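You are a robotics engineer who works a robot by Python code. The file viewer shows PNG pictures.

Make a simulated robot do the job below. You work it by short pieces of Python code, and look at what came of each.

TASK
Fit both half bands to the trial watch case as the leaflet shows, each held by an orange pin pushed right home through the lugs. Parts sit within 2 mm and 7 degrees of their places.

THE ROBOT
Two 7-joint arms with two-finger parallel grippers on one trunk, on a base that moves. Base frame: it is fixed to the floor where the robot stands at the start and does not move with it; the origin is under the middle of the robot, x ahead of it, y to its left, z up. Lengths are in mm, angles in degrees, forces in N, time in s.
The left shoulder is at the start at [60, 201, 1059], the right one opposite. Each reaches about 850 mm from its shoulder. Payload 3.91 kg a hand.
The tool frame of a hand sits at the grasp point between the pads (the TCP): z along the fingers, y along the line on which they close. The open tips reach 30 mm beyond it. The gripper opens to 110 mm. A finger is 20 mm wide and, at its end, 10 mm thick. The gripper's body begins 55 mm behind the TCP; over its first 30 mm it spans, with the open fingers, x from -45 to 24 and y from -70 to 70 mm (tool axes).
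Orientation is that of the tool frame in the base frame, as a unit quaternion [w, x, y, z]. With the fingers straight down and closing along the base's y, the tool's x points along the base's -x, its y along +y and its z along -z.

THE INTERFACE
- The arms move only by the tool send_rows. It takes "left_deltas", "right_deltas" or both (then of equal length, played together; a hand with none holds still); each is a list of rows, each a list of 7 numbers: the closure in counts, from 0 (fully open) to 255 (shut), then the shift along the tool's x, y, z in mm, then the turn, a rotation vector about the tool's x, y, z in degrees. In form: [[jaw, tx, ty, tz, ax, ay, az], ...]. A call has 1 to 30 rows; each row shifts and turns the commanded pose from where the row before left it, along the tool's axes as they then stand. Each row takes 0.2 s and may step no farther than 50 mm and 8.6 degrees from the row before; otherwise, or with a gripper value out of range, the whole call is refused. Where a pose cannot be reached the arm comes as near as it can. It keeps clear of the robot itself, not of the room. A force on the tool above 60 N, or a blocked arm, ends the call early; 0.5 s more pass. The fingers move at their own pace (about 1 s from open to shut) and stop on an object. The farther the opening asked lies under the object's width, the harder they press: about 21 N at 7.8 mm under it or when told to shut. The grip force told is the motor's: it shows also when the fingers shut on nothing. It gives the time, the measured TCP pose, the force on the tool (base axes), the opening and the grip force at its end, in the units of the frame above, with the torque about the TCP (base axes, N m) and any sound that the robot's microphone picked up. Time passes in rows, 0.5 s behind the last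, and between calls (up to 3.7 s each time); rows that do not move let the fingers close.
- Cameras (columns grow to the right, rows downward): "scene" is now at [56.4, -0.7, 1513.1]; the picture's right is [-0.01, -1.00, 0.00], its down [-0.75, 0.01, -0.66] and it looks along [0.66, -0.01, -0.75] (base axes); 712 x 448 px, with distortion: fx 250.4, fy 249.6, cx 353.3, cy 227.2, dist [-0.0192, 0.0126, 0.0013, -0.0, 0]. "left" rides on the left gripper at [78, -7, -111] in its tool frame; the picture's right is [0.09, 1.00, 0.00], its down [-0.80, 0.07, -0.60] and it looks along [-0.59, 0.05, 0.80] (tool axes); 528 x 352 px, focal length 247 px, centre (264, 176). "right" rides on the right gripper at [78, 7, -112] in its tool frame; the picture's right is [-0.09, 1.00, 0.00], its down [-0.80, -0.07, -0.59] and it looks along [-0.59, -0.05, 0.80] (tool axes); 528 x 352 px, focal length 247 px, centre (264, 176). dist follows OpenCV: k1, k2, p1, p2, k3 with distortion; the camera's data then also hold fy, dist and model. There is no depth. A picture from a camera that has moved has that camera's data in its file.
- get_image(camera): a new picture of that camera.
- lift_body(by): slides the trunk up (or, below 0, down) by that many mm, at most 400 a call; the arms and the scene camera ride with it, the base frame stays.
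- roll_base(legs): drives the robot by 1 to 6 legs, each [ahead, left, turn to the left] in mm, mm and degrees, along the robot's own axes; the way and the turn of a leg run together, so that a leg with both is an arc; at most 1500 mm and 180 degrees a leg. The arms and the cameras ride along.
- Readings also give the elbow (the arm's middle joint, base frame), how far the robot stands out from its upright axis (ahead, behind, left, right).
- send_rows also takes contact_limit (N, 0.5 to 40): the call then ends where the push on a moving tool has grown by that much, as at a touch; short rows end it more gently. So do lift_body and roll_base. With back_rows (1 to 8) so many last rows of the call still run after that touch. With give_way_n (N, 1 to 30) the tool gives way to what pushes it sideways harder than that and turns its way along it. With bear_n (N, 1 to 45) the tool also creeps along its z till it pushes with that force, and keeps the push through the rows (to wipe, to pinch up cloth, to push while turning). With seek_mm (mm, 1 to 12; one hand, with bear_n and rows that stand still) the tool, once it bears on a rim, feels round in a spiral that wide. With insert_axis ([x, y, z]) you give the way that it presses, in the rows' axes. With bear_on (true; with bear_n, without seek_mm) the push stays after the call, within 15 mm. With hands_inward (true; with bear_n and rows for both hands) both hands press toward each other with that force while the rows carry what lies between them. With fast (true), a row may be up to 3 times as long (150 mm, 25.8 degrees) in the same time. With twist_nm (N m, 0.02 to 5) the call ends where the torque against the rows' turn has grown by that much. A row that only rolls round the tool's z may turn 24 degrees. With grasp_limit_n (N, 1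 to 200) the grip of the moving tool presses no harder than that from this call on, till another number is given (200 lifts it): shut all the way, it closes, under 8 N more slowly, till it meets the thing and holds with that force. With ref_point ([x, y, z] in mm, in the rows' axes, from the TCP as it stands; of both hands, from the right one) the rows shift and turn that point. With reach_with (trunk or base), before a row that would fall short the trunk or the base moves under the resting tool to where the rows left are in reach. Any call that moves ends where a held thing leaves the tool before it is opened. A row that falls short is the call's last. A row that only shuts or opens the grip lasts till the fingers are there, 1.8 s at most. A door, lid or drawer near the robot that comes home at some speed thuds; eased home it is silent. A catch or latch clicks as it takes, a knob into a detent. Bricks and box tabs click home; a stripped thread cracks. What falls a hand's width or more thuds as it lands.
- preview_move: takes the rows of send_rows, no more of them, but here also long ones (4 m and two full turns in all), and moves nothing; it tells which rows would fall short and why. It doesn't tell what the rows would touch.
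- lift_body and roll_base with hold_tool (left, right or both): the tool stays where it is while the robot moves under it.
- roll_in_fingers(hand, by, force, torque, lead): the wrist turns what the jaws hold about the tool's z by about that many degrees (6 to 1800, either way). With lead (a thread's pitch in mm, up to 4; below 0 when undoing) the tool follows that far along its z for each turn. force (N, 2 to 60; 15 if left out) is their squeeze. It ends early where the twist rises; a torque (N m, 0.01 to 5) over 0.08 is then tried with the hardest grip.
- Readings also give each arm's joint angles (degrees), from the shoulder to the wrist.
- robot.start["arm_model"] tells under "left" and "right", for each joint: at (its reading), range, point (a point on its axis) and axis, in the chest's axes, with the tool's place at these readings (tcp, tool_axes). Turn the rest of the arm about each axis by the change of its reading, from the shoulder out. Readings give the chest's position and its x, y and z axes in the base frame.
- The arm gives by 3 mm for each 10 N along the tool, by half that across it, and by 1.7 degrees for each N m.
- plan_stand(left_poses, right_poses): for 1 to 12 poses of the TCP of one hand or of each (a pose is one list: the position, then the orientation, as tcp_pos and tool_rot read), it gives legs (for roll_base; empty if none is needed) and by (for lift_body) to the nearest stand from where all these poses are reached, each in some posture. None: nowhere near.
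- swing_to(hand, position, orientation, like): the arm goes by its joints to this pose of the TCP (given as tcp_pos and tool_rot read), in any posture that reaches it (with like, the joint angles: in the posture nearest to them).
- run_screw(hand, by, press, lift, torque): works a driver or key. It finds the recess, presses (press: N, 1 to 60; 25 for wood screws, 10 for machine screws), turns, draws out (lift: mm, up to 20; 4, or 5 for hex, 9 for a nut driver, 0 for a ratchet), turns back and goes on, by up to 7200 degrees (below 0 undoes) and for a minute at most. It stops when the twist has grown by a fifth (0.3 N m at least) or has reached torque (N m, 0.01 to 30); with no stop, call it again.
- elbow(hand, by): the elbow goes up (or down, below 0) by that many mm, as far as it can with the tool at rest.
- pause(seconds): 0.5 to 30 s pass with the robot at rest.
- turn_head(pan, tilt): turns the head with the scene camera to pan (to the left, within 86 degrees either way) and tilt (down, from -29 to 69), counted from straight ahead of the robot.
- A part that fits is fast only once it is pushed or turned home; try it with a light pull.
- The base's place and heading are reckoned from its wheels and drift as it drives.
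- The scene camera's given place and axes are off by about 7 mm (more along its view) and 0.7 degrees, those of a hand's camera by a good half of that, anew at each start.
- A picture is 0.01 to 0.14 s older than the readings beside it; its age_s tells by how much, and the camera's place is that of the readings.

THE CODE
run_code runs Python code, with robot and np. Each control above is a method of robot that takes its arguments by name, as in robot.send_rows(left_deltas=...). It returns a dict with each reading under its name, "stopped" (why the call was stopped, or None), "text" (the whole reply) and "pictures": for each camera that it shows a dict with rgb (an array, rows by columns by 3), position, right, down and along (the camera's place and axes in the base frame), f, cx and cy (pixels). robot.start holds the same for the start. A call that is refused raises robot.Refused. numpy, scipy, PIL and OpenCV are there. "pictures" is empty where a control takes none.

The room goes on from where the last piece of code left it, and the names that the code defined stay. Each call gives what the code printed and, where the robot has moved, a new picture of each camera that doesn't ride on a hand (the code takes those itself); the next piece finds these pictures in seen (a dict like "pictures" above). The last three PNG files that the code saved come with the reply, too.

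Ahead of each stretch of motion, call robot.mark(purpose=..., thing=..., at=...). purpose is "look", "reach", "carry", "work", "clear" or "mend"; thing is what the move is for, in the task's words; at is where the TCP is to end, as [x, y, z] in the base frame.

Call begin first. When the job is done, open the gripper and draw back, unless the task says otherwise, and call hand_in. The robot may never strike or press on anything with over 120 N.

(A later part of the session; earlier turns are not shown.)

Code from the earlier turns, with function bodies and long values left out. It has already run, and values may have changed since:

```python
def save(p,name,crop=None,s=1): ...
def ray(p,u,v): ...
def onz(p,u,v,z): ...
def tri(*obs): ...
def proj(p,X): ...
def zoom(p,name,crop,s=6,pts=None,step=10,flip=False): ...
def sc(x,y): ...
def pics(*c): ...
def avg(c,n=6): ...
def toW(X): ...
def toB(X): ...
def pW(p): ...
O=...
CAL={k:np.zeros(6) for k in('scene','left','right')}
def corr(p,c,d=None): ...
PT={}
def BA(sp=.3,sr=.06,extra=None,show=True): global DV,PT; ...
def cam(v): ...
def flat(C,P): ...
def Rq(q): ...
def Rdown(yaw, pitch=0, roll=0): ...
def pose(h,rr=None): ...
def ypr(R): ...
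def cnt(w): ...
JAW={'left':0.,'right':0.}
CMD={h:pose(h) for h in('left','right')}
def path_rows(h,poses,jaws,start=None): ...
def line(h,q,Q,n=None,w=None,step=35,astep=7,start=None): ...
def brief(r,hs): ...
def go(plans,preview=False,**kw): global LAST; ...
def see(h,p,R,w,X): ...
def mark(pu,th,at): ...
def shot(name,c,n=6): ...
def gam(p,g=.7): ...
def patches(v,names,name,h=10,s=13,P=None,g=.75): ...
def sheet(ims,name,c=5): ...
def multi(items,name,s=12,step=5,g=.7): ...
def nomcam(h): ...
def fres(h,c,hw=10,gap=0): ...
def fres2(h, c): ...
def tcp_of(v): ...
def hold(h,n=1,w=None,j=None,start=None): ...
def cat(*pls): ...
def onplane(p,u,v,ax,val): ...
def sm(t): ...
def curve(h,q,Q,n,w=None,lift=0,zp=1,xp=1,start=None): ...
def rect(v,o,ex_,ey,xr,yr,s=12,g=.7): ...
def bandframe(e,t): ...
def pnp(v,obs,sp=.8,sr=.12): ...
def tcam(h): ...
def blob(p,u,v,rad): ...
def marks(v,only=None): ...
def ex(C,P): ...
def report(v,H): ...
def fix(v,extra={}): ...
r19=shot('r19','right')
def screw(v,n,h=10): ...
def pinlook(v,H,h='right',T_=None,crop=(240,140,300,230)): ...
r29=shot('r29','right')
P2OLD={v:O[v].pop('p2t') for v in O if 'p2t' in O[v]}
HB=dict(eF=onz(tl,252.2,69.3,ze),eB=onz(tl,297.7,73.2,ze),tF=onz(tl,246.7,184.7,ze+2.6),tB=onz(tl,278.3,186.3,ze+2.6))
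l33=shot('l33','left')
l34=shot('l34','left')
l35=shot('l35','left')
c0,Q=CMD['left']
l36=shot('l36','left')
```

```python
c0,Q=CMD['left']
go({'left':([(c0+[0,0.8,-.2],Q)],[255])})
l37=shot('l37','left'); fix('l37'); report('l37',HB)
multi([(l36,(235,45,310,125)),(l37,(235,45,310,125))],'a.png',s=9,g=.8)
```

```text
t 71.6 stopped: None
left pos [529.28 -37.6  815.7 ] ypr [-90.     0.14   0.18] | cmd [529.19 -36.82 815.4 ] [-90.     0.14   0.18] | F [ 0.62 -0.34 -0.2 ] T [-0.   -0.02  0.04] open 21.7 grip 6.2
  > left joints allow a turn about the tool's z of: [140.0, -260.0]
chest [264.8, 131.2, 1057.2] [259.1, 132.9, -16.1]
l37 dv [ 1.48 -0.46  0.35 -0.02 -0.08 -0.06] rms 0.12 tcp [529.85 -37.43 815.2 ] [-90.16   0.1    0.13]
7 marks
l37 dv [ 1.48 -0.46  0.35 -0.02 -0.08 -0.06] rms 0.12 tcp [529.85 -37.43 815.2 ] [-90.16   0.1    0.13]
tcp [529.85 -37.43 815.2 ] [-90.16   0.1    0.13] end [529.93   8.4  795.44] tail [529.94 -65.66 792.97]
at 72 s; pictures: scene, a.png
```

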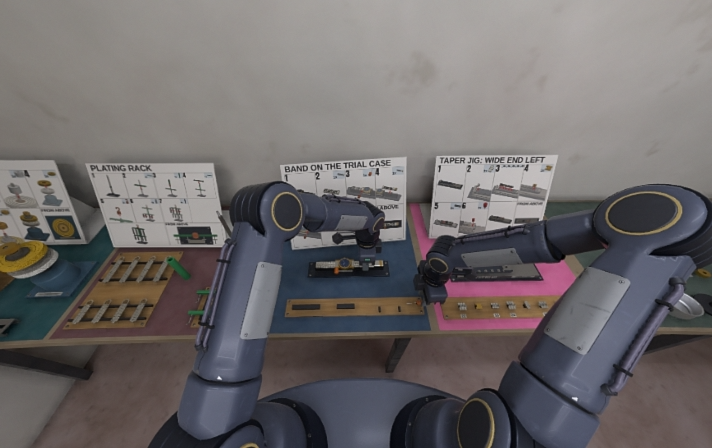

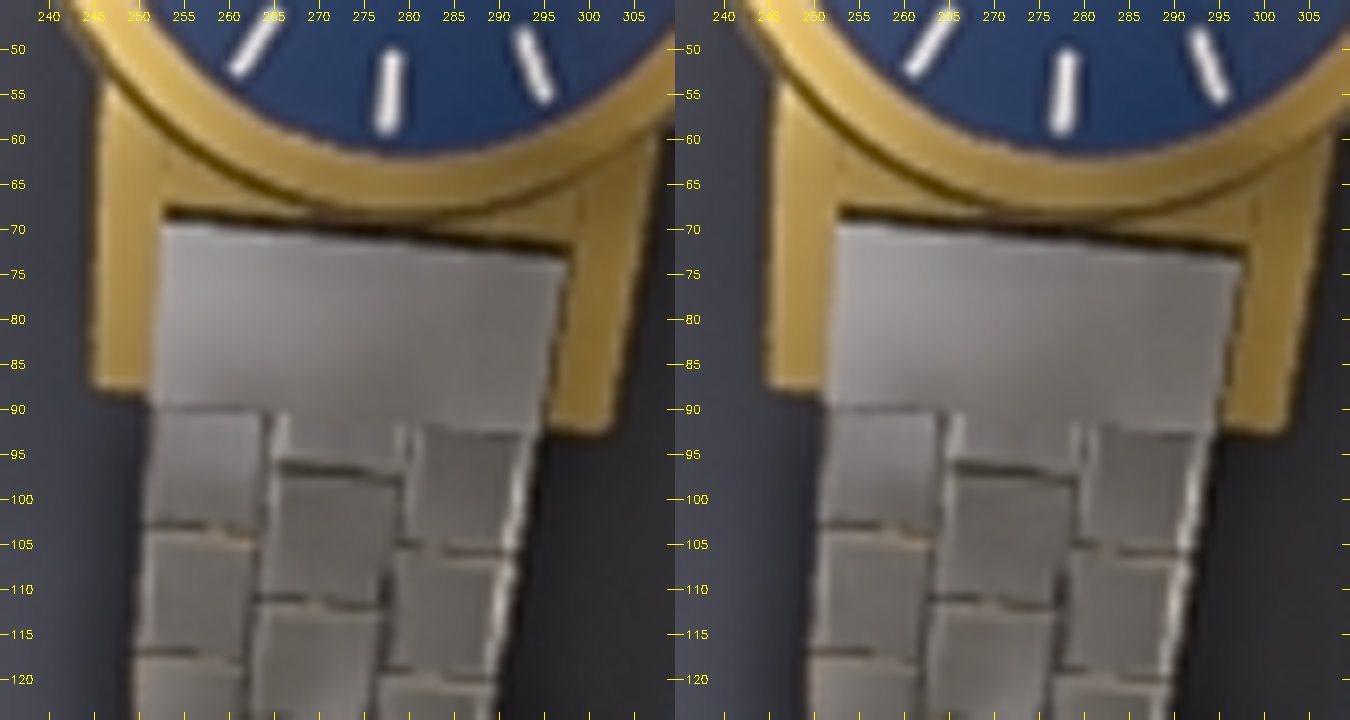

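```python
c0,Q=CMD['left']
go({'left':([(c0+[0,1.1,0],Q)],[255])})
l38=shot('l38','left'); fix('l38'); report('l38',HB)
multi([(l37,(235,45,310,125)),(l38,(235,45,310,125))],'a.png',s=9,g=.8)
```

```text
t 72.1 stopped: None
left pos [530.38 -36.34 815.  ] ypr [-90.     0.14   0.18] | cmd [529.19 -35.72 815.4 ] [-90.     0.14   0.18] | F [ 1.99 -0.78 -0.5 ] T [-0.04 -0.02  0.  ] open 21.7 grip 6.0
  > left joints allow a turn about the tool's z of: [140.0, -260.0]
chest [264.8, 131.2, 1057.3] [259.1, 132.9, -16.1]
l38 dv [ 0.03 -0.17  0.21 -0.01 -0.01 -0.05] rms 0.09 tcp [530.01 -36.42 814.65] [-90.17   0.02   0.13]
7 marks
l38 dv [ 0.03 -0.17  0.21 -0.01 -0.01 -0.05] rms 0.09 tcp [530.01 -36.42 814.65] [-90.17   0.02   0.13]
tcp [530.01 -36.42 814.65] [-90.17   0.02   0.13] end [530.1    9.43 794.96] tail [530.1  -64.62 792.38]
at 72 s; pictures: scene, a.png
```

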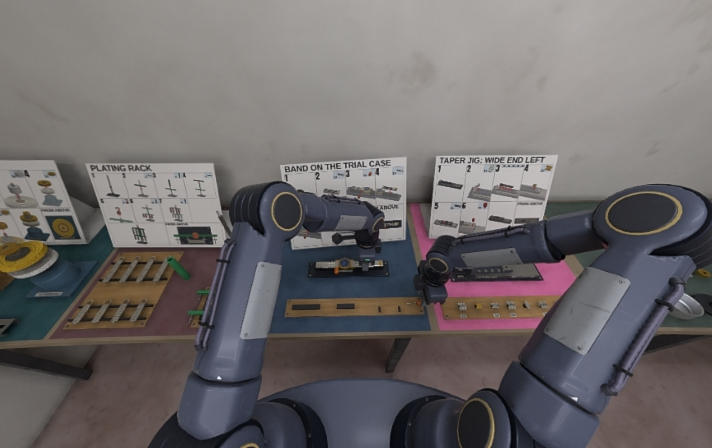

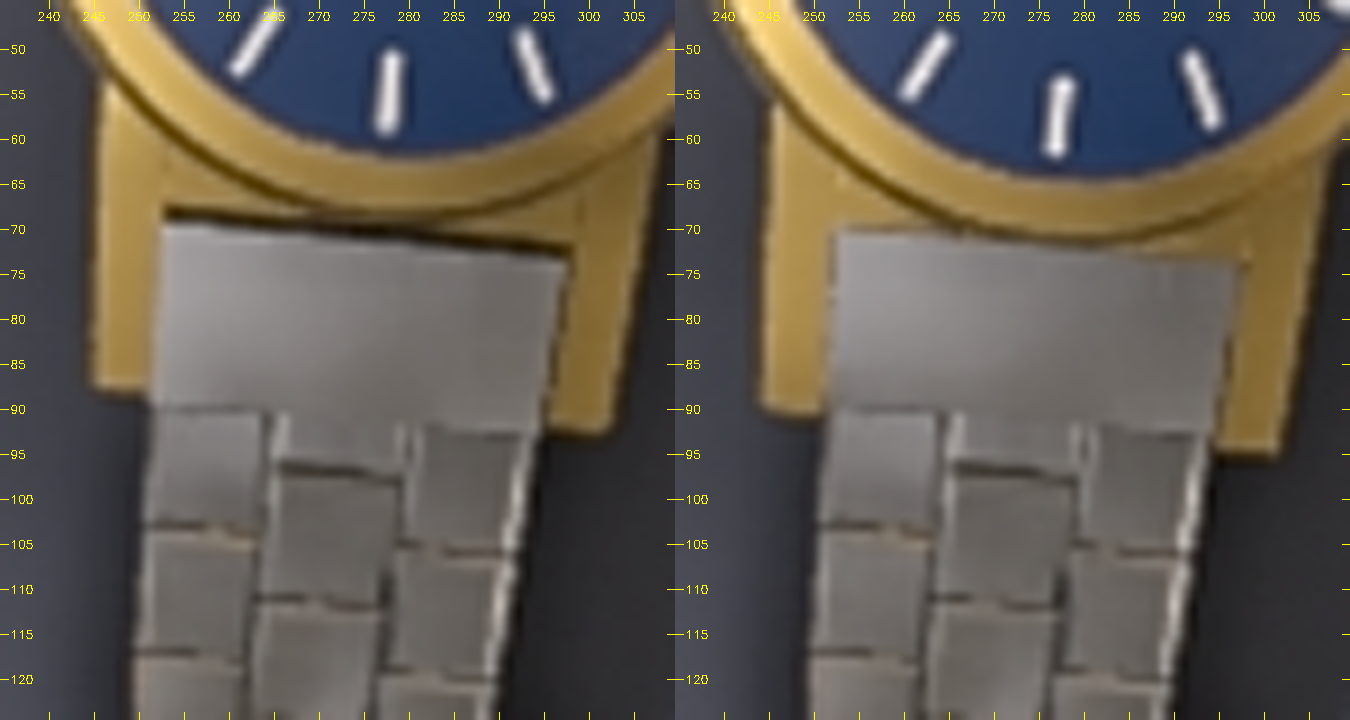

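```python
c0,Q=CMD['left']
mark('clear','half band with the clasp',(450,185,960))
go({'left':cat(hold('left',1,w=33),([(c0+[0,0,10],Q),(c0+[0,4,22],Q),(c0+[-2,22,34],Q),(c0+[-6,46,46],Q)],[cnt(33)]*4))})
l39=shot('l39','left'); fix('l39')
zoom(gam(l39,.8),'a.png',(190,0,340,220),5)
zoom(gam(l39,.8),'b.png',(205,40,315,150),10,step=5)
```

```text
t 73.8 stopped: None
left pos [523.25  10.72 862.3 ] ypr [-90.16   0.14   0.18] | cmd [523.19  10.28 861.4 ] [-90.     0.14   0.18] | F [0.37 0.52 0.4 ] T [-0.01  0.02  0.03] open 33.8 grip 0.0
  > left joints allow a turn about the tool's z of: [140.0, -270.0]
chest [264.7, 131.5, 1057.2] [259.1, 132.9, -16.1]
l39 dv [ 0.19 -0.91 -0.09 -0.05 -0.02 -0.02] rms 0.17 tcp [523.4   11.22 861.76] [-90.15   0.18   0.01]
11 marks
l39 dv [ 0.16 -0.8   0.27 -0.06 -0.02 -0.03] rms 0.14 tcp [523.37  11.3  862.13] [-90.15   0.2    0.01]
at 74 s; pictures: scene, a.png, b.png
```

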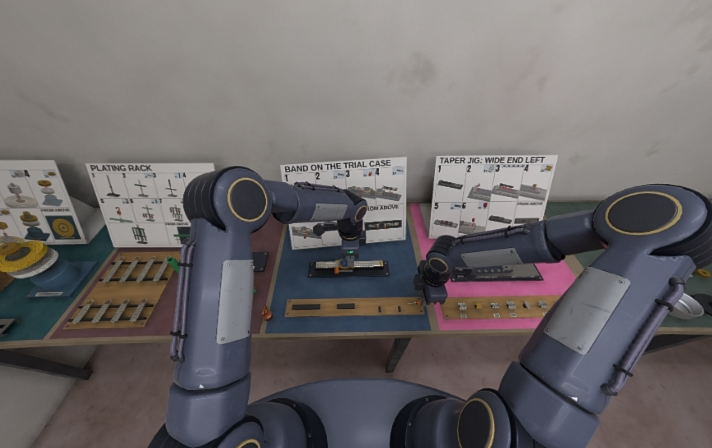

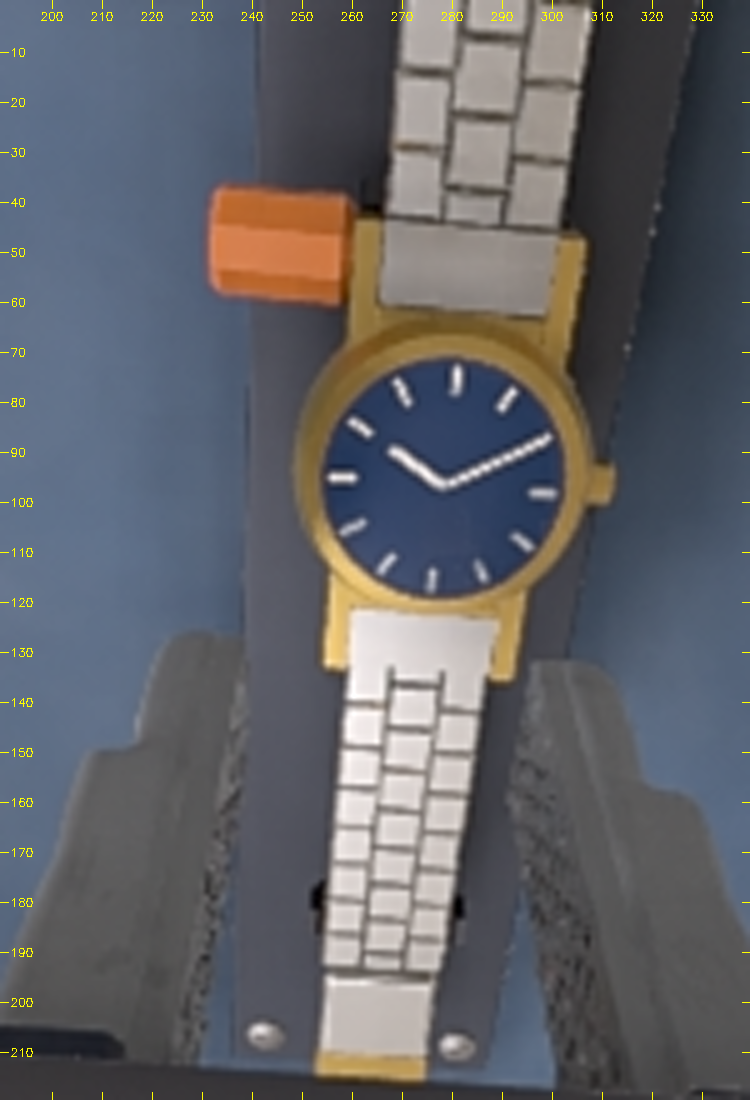

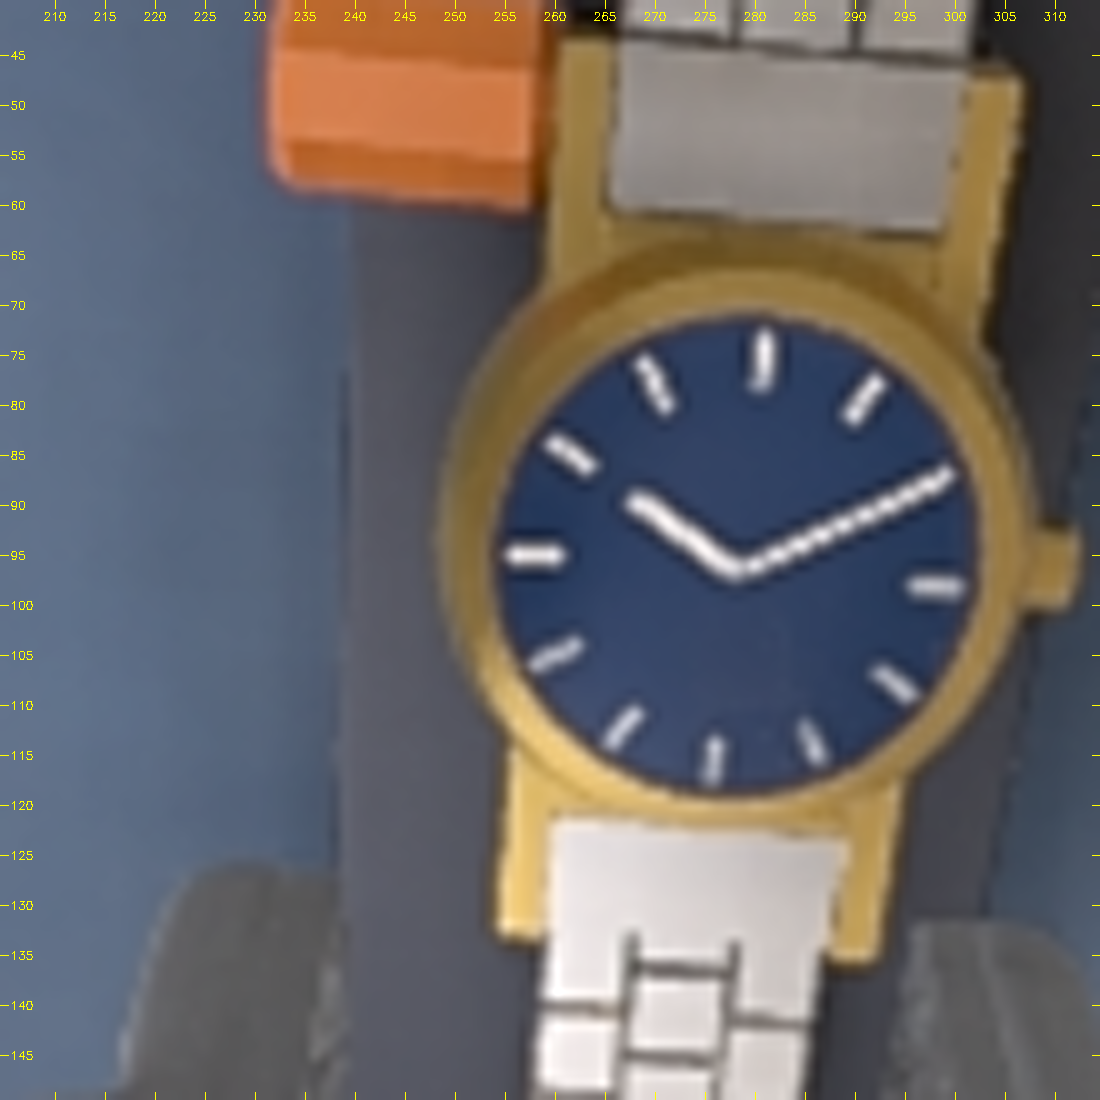

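```python
c=cam('r29'); z2=PT['tFR'][2]+5.5; t2=onz(c,270.1,182.2,z2); s2=onz(c,266.5,154,z2); d2=(t2-s2)/np.linalg.norm(t2-s2); g2=t2-46*d2; y2=np.degrees(np.arctan2(d2[1],d2[0]))
p,R=tcp_of('r29'); print(z2,t2,s2,g2,y2,PT['p2j'],'hand',p,ypr(R))
mark('reach','second orange pin (left hand draws back)',(g2[0],g2[1],795.5))
tg=CMD['right'][0]+(np.array([g2[0],g2[1],801])-p)
pl={'right':line('right',tg,Rdown(y2,-0.3),n=7,w=20),'left':line('left',(450,185,960),Rdown(-62,8),n=7)}
go(pl,preview=True); go(pl)
r40=shot('r40','right'); l40=shot('l40','left'); p,R=tcp_of('r40'); print(p,ypr(R))
save(gam(r40),'a.png',s=2.5)
zoom(gam(r40),'b.png',(225,120,325,210),11,step=5)
save(gam(l40,.9),'c.png',s=2)
```

```text
768.8900038665837 [ 399.04 -158.49  768.89] [ 400.67 -185.34  768.89] [ 401.83 -204.41  768.89] 93.47344732563732 [ 400.83 -189.92  768.92] hand [ 401.32 -204.7   823.2 ] [91.75  0.35 -0.02]
every row is in reach
t 76.4 stopped: None
right pos [ 402.23 -203.23  801.8 ] ypr [93.44  0.11 -0.23] | cmd [ 401.7  -205.21  799.8 ] [93.47 -0.3   0.  ] | F [-0.45 -0.23  0.4 ] T [-0.    0.01 -0.01] open 20.1 grip 0.2
left pos [453.17 186.07 961.2 ] ypr [-62.06   7.94  -0.5 ] | cmd [450. 185. 960.] [-62.   8.   0.] | F [-0.6  -0.07 -0.2 ] T [0.04 0.02 0.02] open 33.8 grip 0.0
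  > left joints allow a turn about the tool's z of: [160.0, -280.0]
  > right joints allow a turn about the tool's z of: [320.0, -140.0]
chest [265.0, 131.7, 1057.3] [259.1, 132.9, -16.1]
[ 402.08 -203.98  801.84] [93.33  0.02 -0.18]
at 76 s; pictures: scene, a.png, b.png, c.png
```

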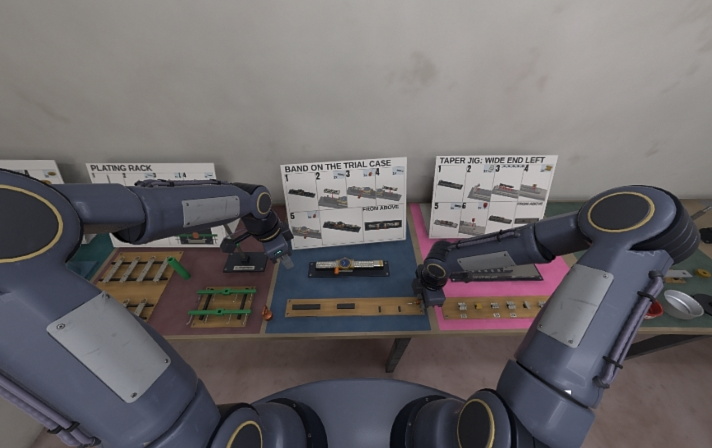

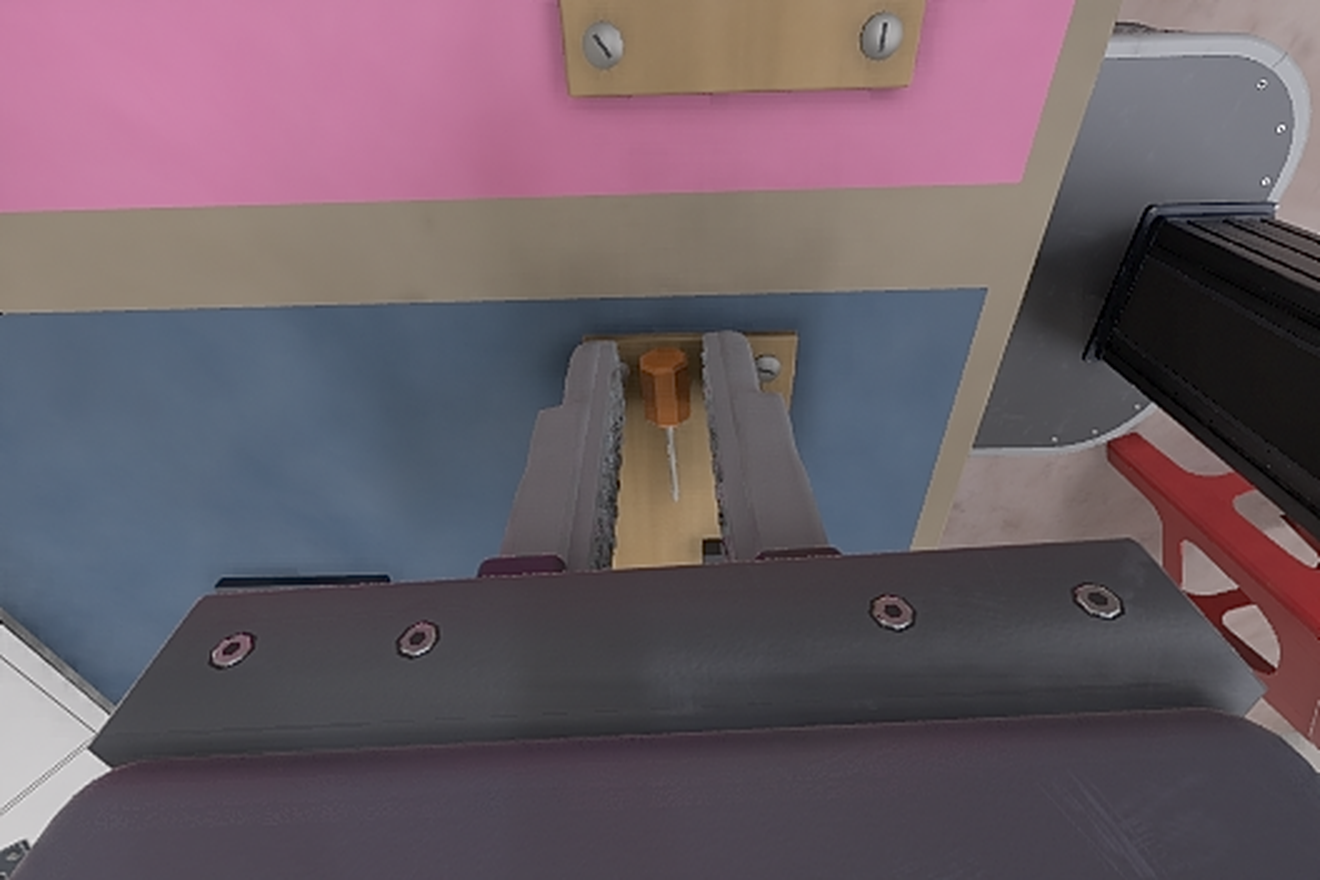

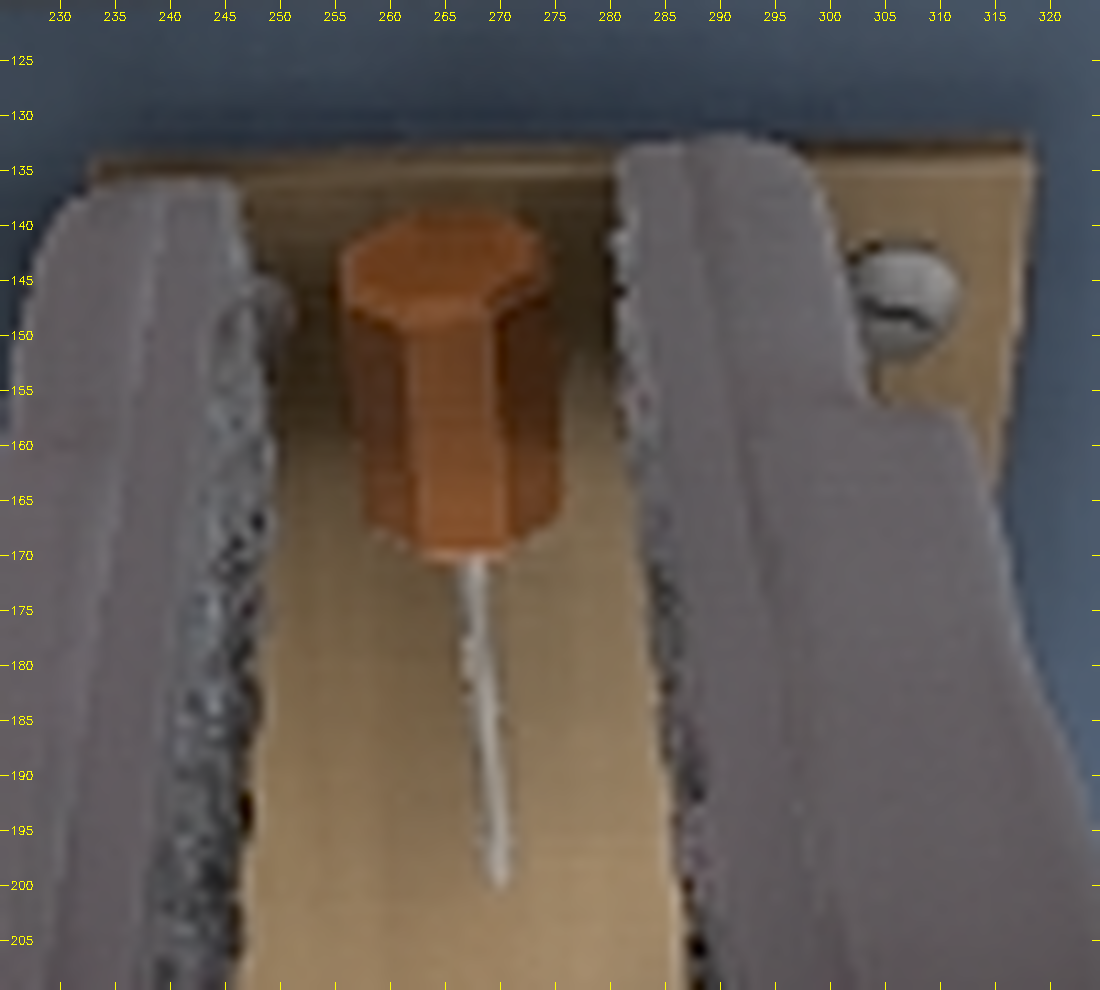

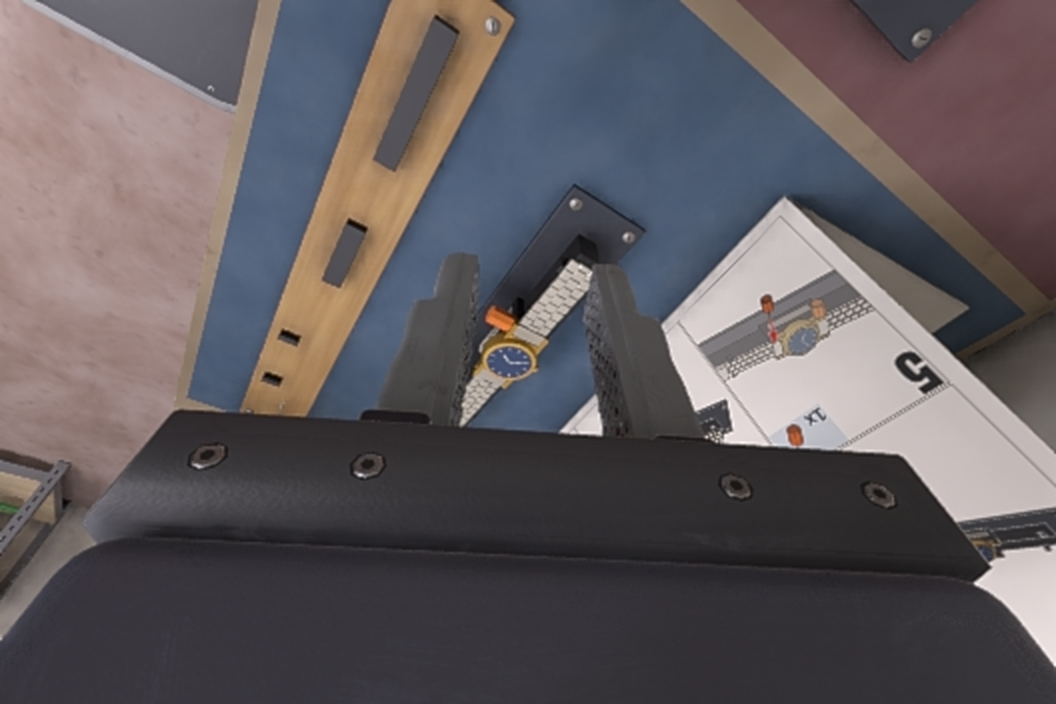

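```python
PT['p2t']=t2; p,R=pnp('r40',dict(tFR=(306.4,147),p2t=(270.1,200.7))); print('tip in tool',R.T@(t2-p))
c0,Q=CMD['right']
go({'right':([(c0+[-.2,-.5,-z],Q) for z in (2,3.8,4.8,5.6,6.3,7,7.7,8.4,9.1,9.8)],[JAW['right']]*10)},contact_limit=3)
r41=shot('r41','right'); p,R=tcp_of('r41'); print(p,ypr(R))
zoom(gam(r41),'b.png',(225,125,325,215),11,step=5)
```

```text
r40 dv [ 0.08 -0.56 -0.43 -0.04 -0.02  0.04] rms 0.17 tcp [ 402.13 -204.6   801.37] [93.38 -0.02 -0.2 ]
tip in tool [-46.22   0.49  32.46]
t 78.6 stopped: stopped in row 8 (right hand): the force on the tool changed by as much as was asked; the commanded pose now lies on the row's line, as far along as the tool got
right pos [ 401.16 -206.35  793.9 ] ypr [93.44  0.09 -0.07] | cmd [ 401.16 -206.35  793.9 ] [93.44  0.09 -0.07] | F [ 0.51  0.04 -0.1 ] T [0.02 0.02 0.01] open 20.1 grip 0.0
  > right joints allow a turn about the tool's z of: [320.0, -140.0]
  > stopped in row 8 (right hand): the force on the tool changed by as much as was asked; the commanded pose now lies on the row's line, as far along as the tool got
chest [265.0, 131.7, 1057.3] [259.1, 132.9, -16.1]
[ 401.89 -206.65  794.76] [93.3  -0.04 -0.16]
at 79 s; pictures: scene, b.png
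```

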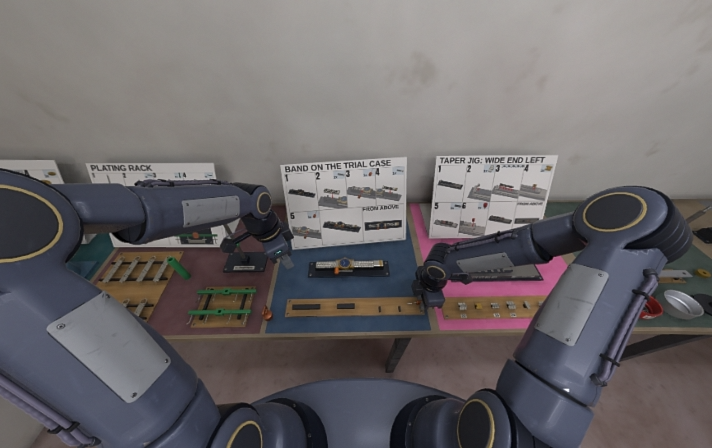

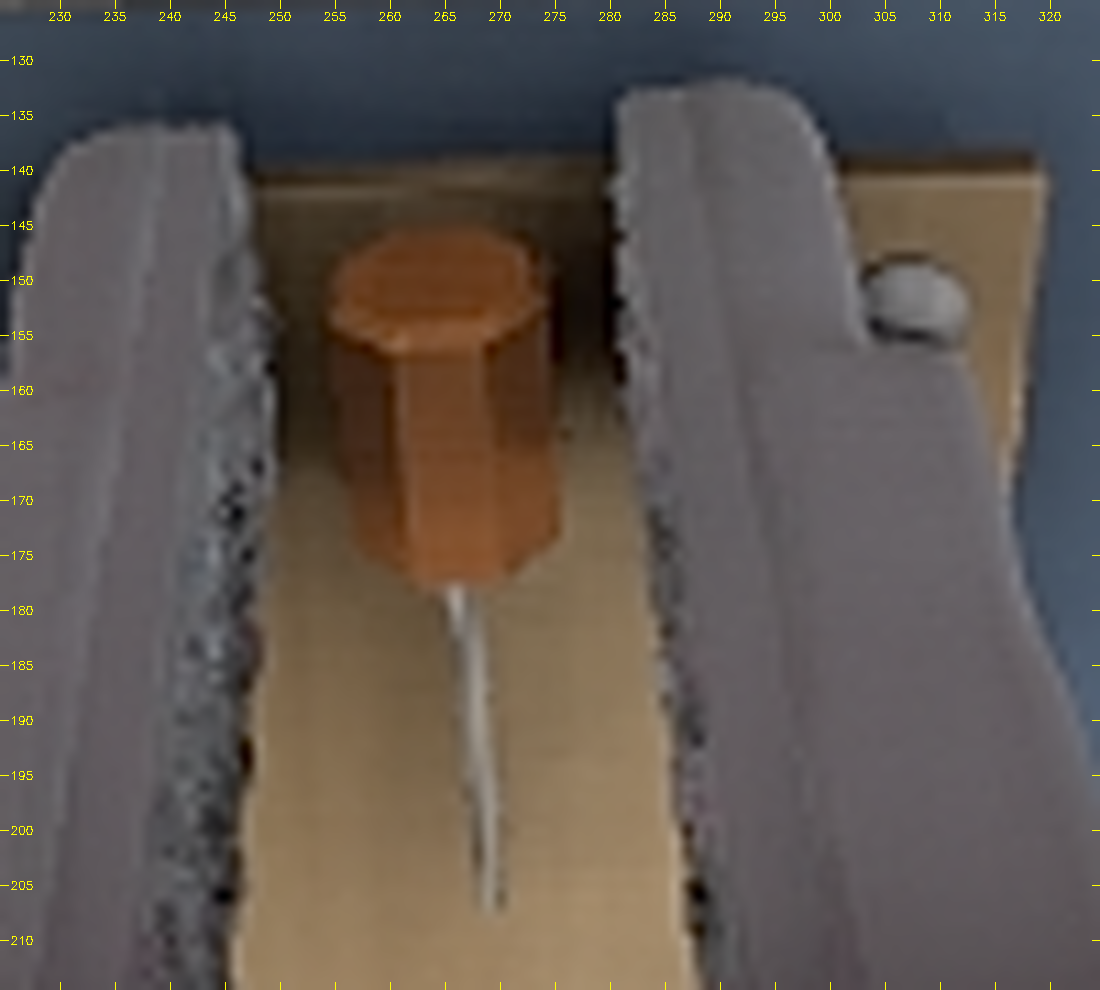

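```python
go({'right':hold('right',1,j=255)},grasp_limit_n=13)
r42=shot('r42','right'); p,R=tcp_of('r42'); print(p,ypr(R))
multi([(r19,(240,135,300,225)),(r42,(240,135,300,225))],'a.png',s=11)
multi([(r29,(225,0,255,35)),(r29,(322,0,352,35)),(r40,(225,0,255,35)),(r40,(337,0,367,35))],'b.png',s=11)
multi([(r41,(225,0,255,35)),(r41,(342,0,372,35)),(r42,(225,0,255,35)),(r42,(342,0,372,35))],'c.png',s=11)
```

```text
t 79.6 stopped: None
right pos [ 401.29 -203.91  793.7 ] ypr [93.35  0.09 -0.07] | cmd [ 401.16 -206.35  793.9 ] [93.44  0.09 -0.07] | F [ 0.37 -0.21  0.9 ] T [-0.   -0.03  0.01] open 11.1 grip 12.7
  > left_mean force: [-0.03, -0.17, -0.01]
  > right_mean force: [0.12, -0.09, 0.71]
  > right joints allow a turn about the tool's z of: [320.0, -140.0]
chest [265.0, 131.7, 1057.4] [259.1, 132.9, -16.1]
[ 401.22 -205.02  795.35] [93.37  0.04  0.01]
at 80 s; pictures: scene, a.png, b.png, c.png
```

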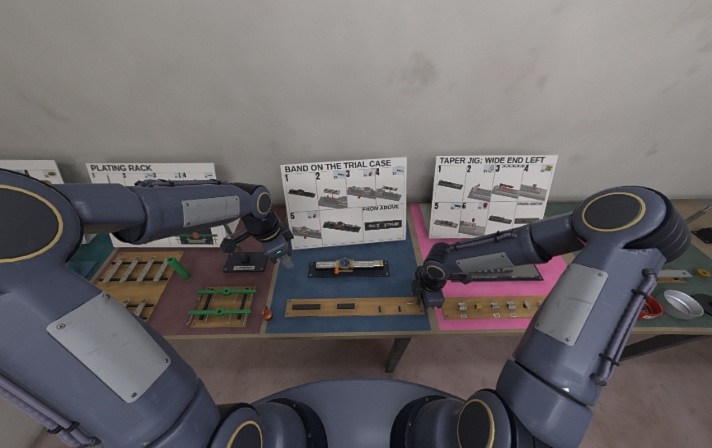

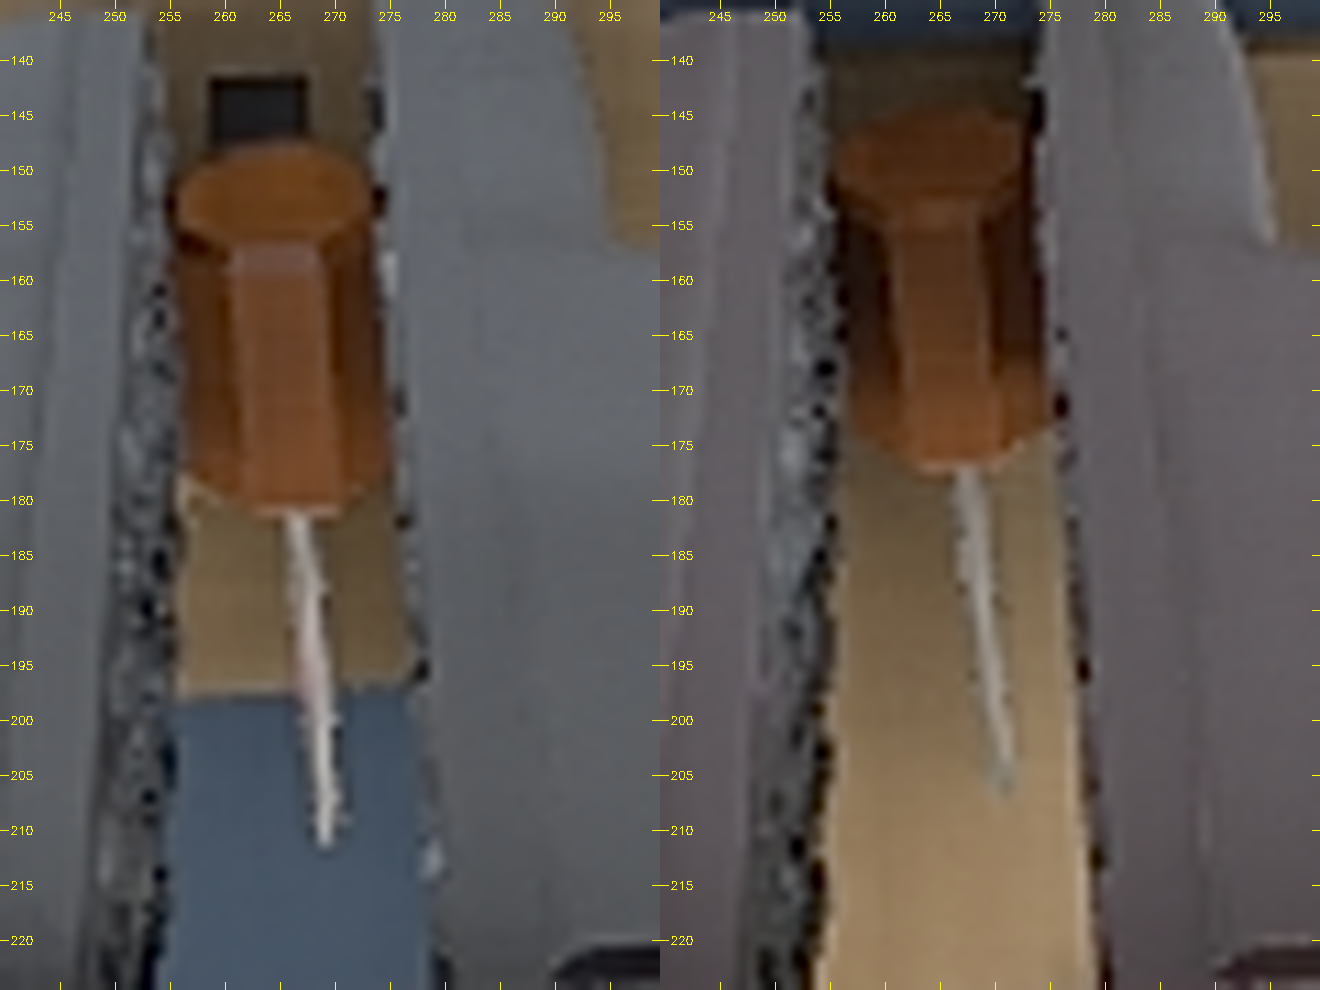

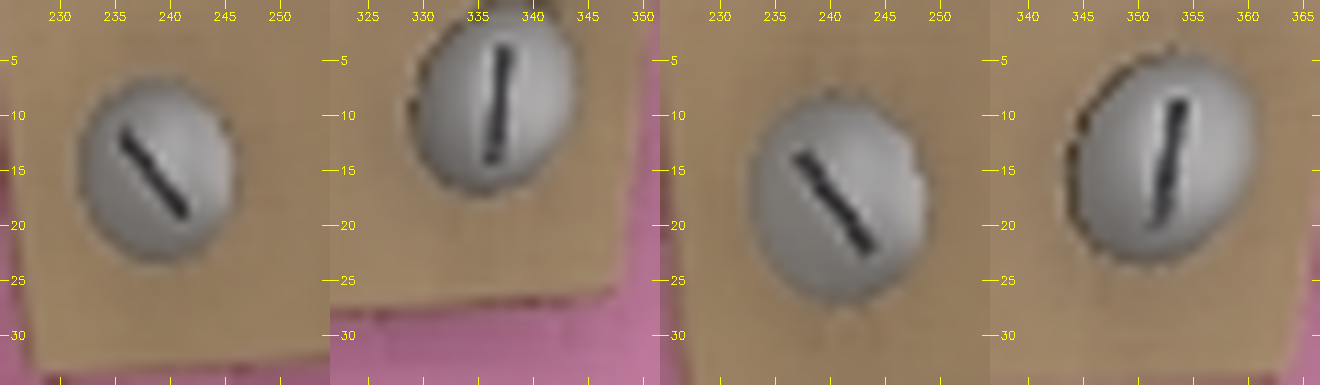

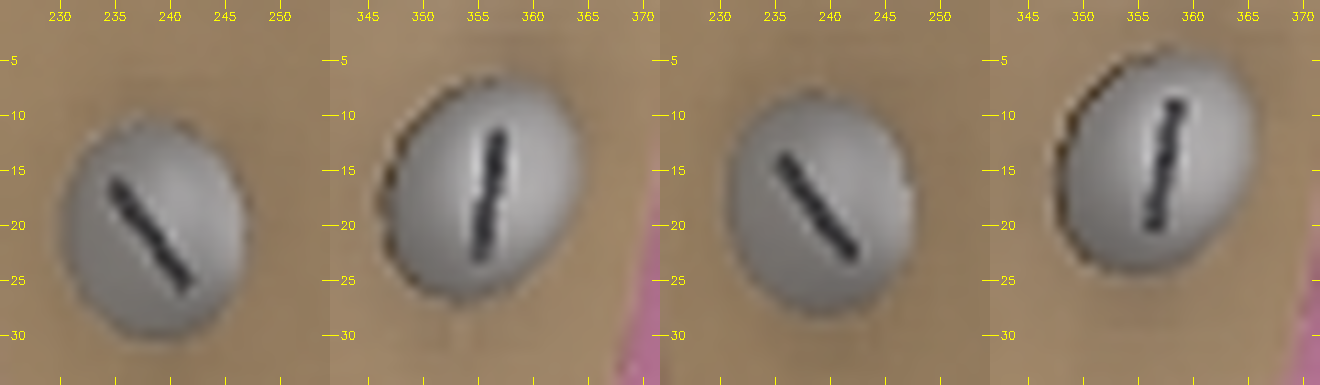

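```python
O['r29'].update(n1=(238.6,15.4),n2=(336.8,9.1),q2t=(270.1,182.2))
O['r40']=dict(n1=(240.4,18),n2=(352.8,14.2),q2t=(270.1,200.7),tFR=(306.4,147))
O['r41']=dict(n1=(238.3,21),n2=(356.1,17.3),q2t=(269.3,207.8))
O['r42']=dict(n1=(238.9,18.5),n2=(357.5,14.6))
O['r2']['q2t']=P2OLD['r2']; O['l1']['q2t']=P2OLD['l1']
for v in('r21','r22','r26'): O[v]={n:screw(v,n) for n in('fFL','fFR')}
BA(sp=.8,sr=.12,extra=ex,show=False); print(CAL['right'],{k:PT[k] for k in('q2t','p2j','p1t','tFR','n1','n2','hLF','hRF','hLB','hRB','RF1','LF1')})
for v in('r40','r41','r42'): p,R=tcp_of(v); print(v,p,ypr(R),R.T@(PT['q2t']-p),R.T@(PT['p2j']-p))
tc=tcam('right'); z2t=(R.T@(PT['q2t']-p))[2]
TIP2=onz(tc,271.1,207.3,z2t); print('tip2',TIP2,'shaft',onz(tc,267.4,178,z2t))
p,R=tcp_of('r19'); z1t=(R.T@(PT['p1t']-p))[2]; T1=onz(tc,269.3,211.7,z1t); print('tip1',T1)
for v in('r21','r22','r26'): p,R=tcp_of(v); print(v,p,ypr(R),'pin1 tip',p+R@T1)
```

```text
[-1.09 -2.95  6.78  0.35  0.29  0.04] {'q2t': array([ 399.32, -158.95,  769.21]), 'p2j': array([ 400.8 , -189.97,  768.9 ]), 'p1t': array([ 423.11, -134.04,  776.82]), 'tFR': array([ 374.85, -200.34,  763.35]), 'n1': array([ 412.19, -272.93,  762.74]), 'n2': array([ 359.12, -273.32,  768.61]), 'hLF': array([515.2 ,  57.13, 791.9 ]), 'hRF': array([515.32,   4.06, 791.67]), 'hLB': array([541.36,  56.99, 791.34]), 'hRB': array([541.4 ,   3.89, 791.05]), 'RF1': array([515.14,  -0.45, 796.01]), 'LF1': array([515.21,  61.8 , 795.96])}
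r40 [ 402.12 -204.85  801.63] [93.28 -0.05 -0.18] [-46.01   0.27  32.37] [-14.96   0.57  32.71]
r41 [ 401.57 -205.63  794.8 ] [93.33  0.01 -0.15] [-46.73  -0.4   25.6 ] [-15.68  -0.07  25.91]
r42 [ 402.02 -204.64  794.82] [93.35  0.05 -0.02] [-45.75   0.03  25.65] [-14.7    0.37  25.94]
tip2 [-46.38   0.85  25.65] shaft [-20.01   0.22  25.65]
tip1 [-47.01  -0.57  21.95]
r21 [465.23  57.31 813.84] [ 0.41 -0.05  0.04] pin1 tip [512.22  57.1  791.85]
r22 [479.89  57.57 813.9 ] [ 0.35 -0.11 -0.1 ] pin1 tip [526.85  57.25 791.86]
r26 [499.53  57.57 812.91] [ 0.35  0.02 -0.01] pin1 tip [546.55  57.29 790.98]
at 80 s; pictures: none, as the robot has not moved
```

```python
HR=np.array([515.2,4.05,791.75]); Q=Rdown(-1.5); tgt=HR-Q@TIP2+[-10,0,0]; print(tgt)
p0=CMD['right'][0]; n=14; poses=[]
for t in np.arange(1,n+1)/n:
    q=p0+(tgt-p0)*sm((t-.06)/.88); q[0]=p0[0]+(tgt[0]-p0[0])*np.clip((t-.07)/.93,0,1); q[2]=p0[2]+(tgt[2]-p0[2])*sm(t*3)+16*np.sin(np.pi*min(1,t*1.09))**.8*(t<.91)
    poses.append((q,Rdown(93.44+(-1.6-93.44)*np.clip((t-1/n)/(1-2/n),0,1))))
mark('carry','second orange pin',tgt)
pl={'right':(poses,[255]*n)}; go(pl,preview=True); go(pl)
r43=pinlook('r43',HR,T_=TIP2)
zoom(gam(r43),'a.png',(100,130,480,235),3.7,pts=proj(cam('r43'),np.array([PT[k] for k in('fFL','fFR','hRF','laRb')])))
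multi([(r42,(240,140,300,230)),(r43,(240,140,300,230))],'b.png',s=11)
```

```text
[458.82   4.41 817.4 ]
every row is in reach
t 83.5 stopped: None
right pos [458.78   6.9  816.3 ] ypr [-1.51 -0.11 -0.02] | cmd [458.82   4.41 817.4 ] [-1.6 -0.   0. ] | F [-0.04 -0.22  0.1 ] T [0.02 0.05 0.05] open 11.1 grip 12.9
  > right joints allow a turn about the tool's z of: [190.0, -250.0]
chest [264.8, 132.2, 1057.8] [259.1, 132.9, -16.1]
r43 dv [-0.69 -0.75 -0.67 -0.07  0.08 -0.05] rms 0.05 tcp [458.5    6.72 816.96] [-1.5  -0.21 -0.11]
tip [504.79   6.31 791.14] minus hole [-10.41   2.26  -0.61]
at 83 s; pictures: scene, a.png, b.png
```

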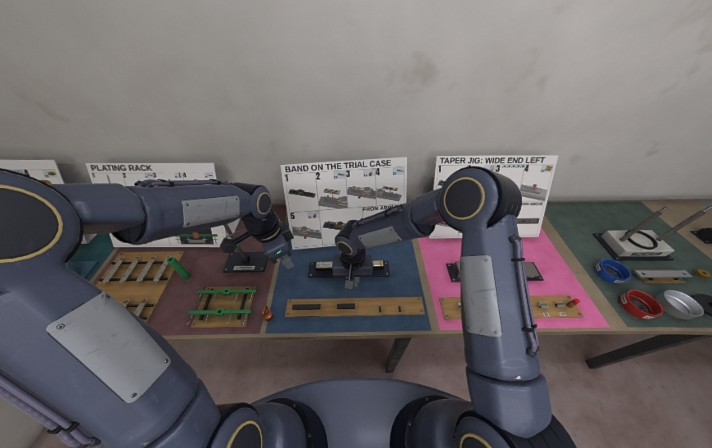

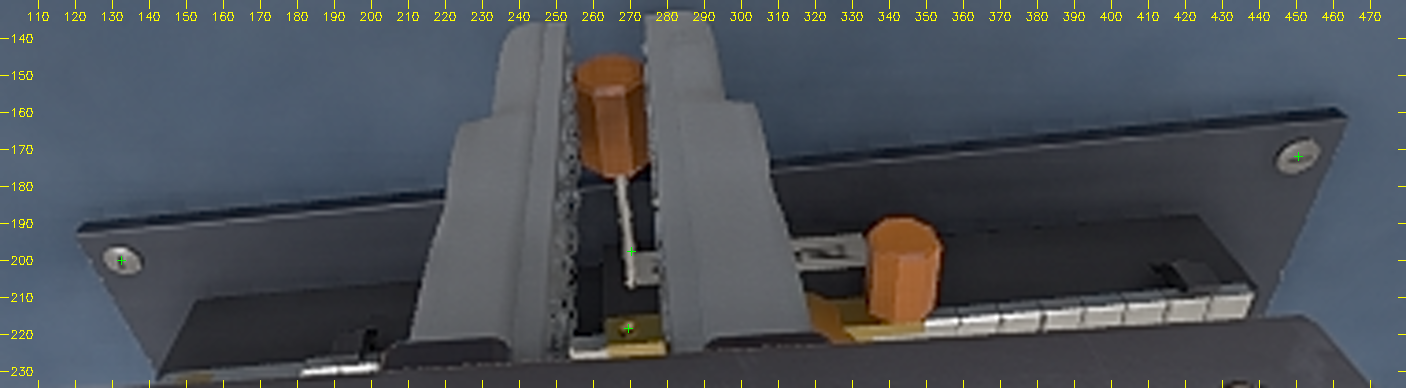

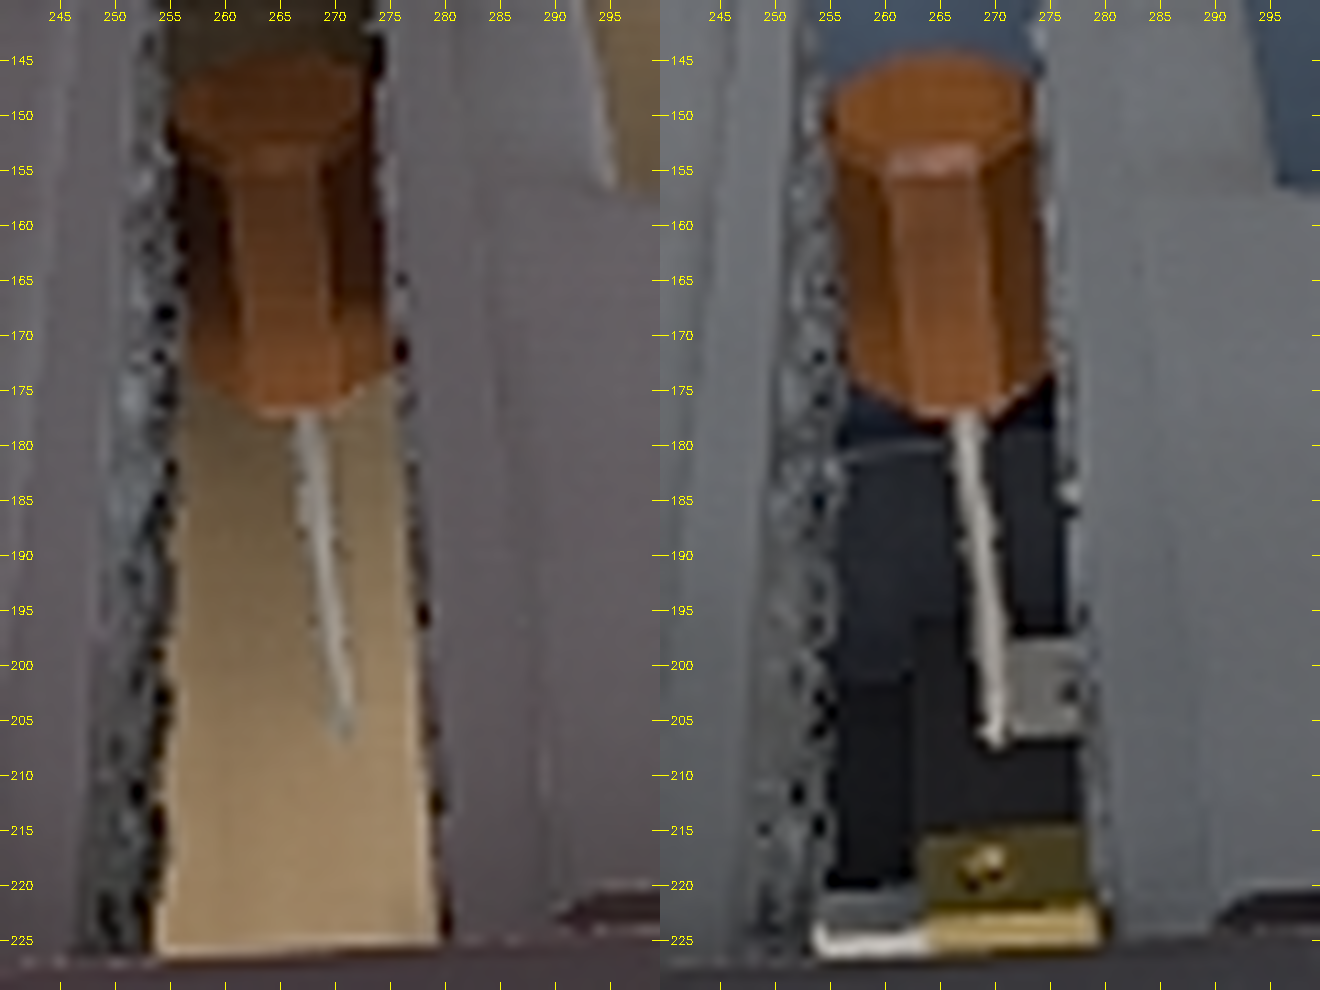

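```python
TIP2=onz(tc,270.2,207.7,z2t-.15); sh=onz(tc,267.1,178,z2t); yw=np.degrees(np.arctan2(TIP2[1]-sh[1],sh[0]-TIP2[0])); print(TIP2,yw)
p,R=tcp_of('r43'); Qa=Rdown(-0.15-yw); want=HR+[-3,0,0]-Qa@TIP2; print(want,want-p)
go({'right':line('right',CMD['right'][0]+want-p,Rdown(-0.25-yw,0.15),n=3)})
r44=pinlook('r44',HR,T_=TIP2)
multi([(r43,(240,140,300,230)),(r44,(240,140,300,230))],'b.png',s=11)
```

```text
[-46.57   0.19  25.5 ] 0.3656958824858701
[465.63   4.28 817.25] [ 7.13 -2.44  0.29]
t 84.5 stopped: None
right pos [468.28   2.46 816.8 ] ypr [-0.45  0.26 -0.19] | cmd [465.94   1.97 817.68] [-0.62  0.15  0.  ] | F [ 0.15 -0.89 -0.7 ] T [-0.02  0.03  0.  ] open 11.1 grip 12.9
  > right joints allow a turn about the tool's z of: [190.0, -240.0]
chest [264.8, 132.2, 1057.5] [259.1, 132.9, -16.1]
r44 dv [ 0.67  0.88 -0.42  0.06 -0.02  0.07] rms 0.06 tcp [466.49   3.08 816.57] [-0.47  0.28 -0.12]
tip [513.18   2.83 791.3 ] minus hole [-2.02 -1.22 -0.45]
at 85 s; pictures: scene, b.png
```

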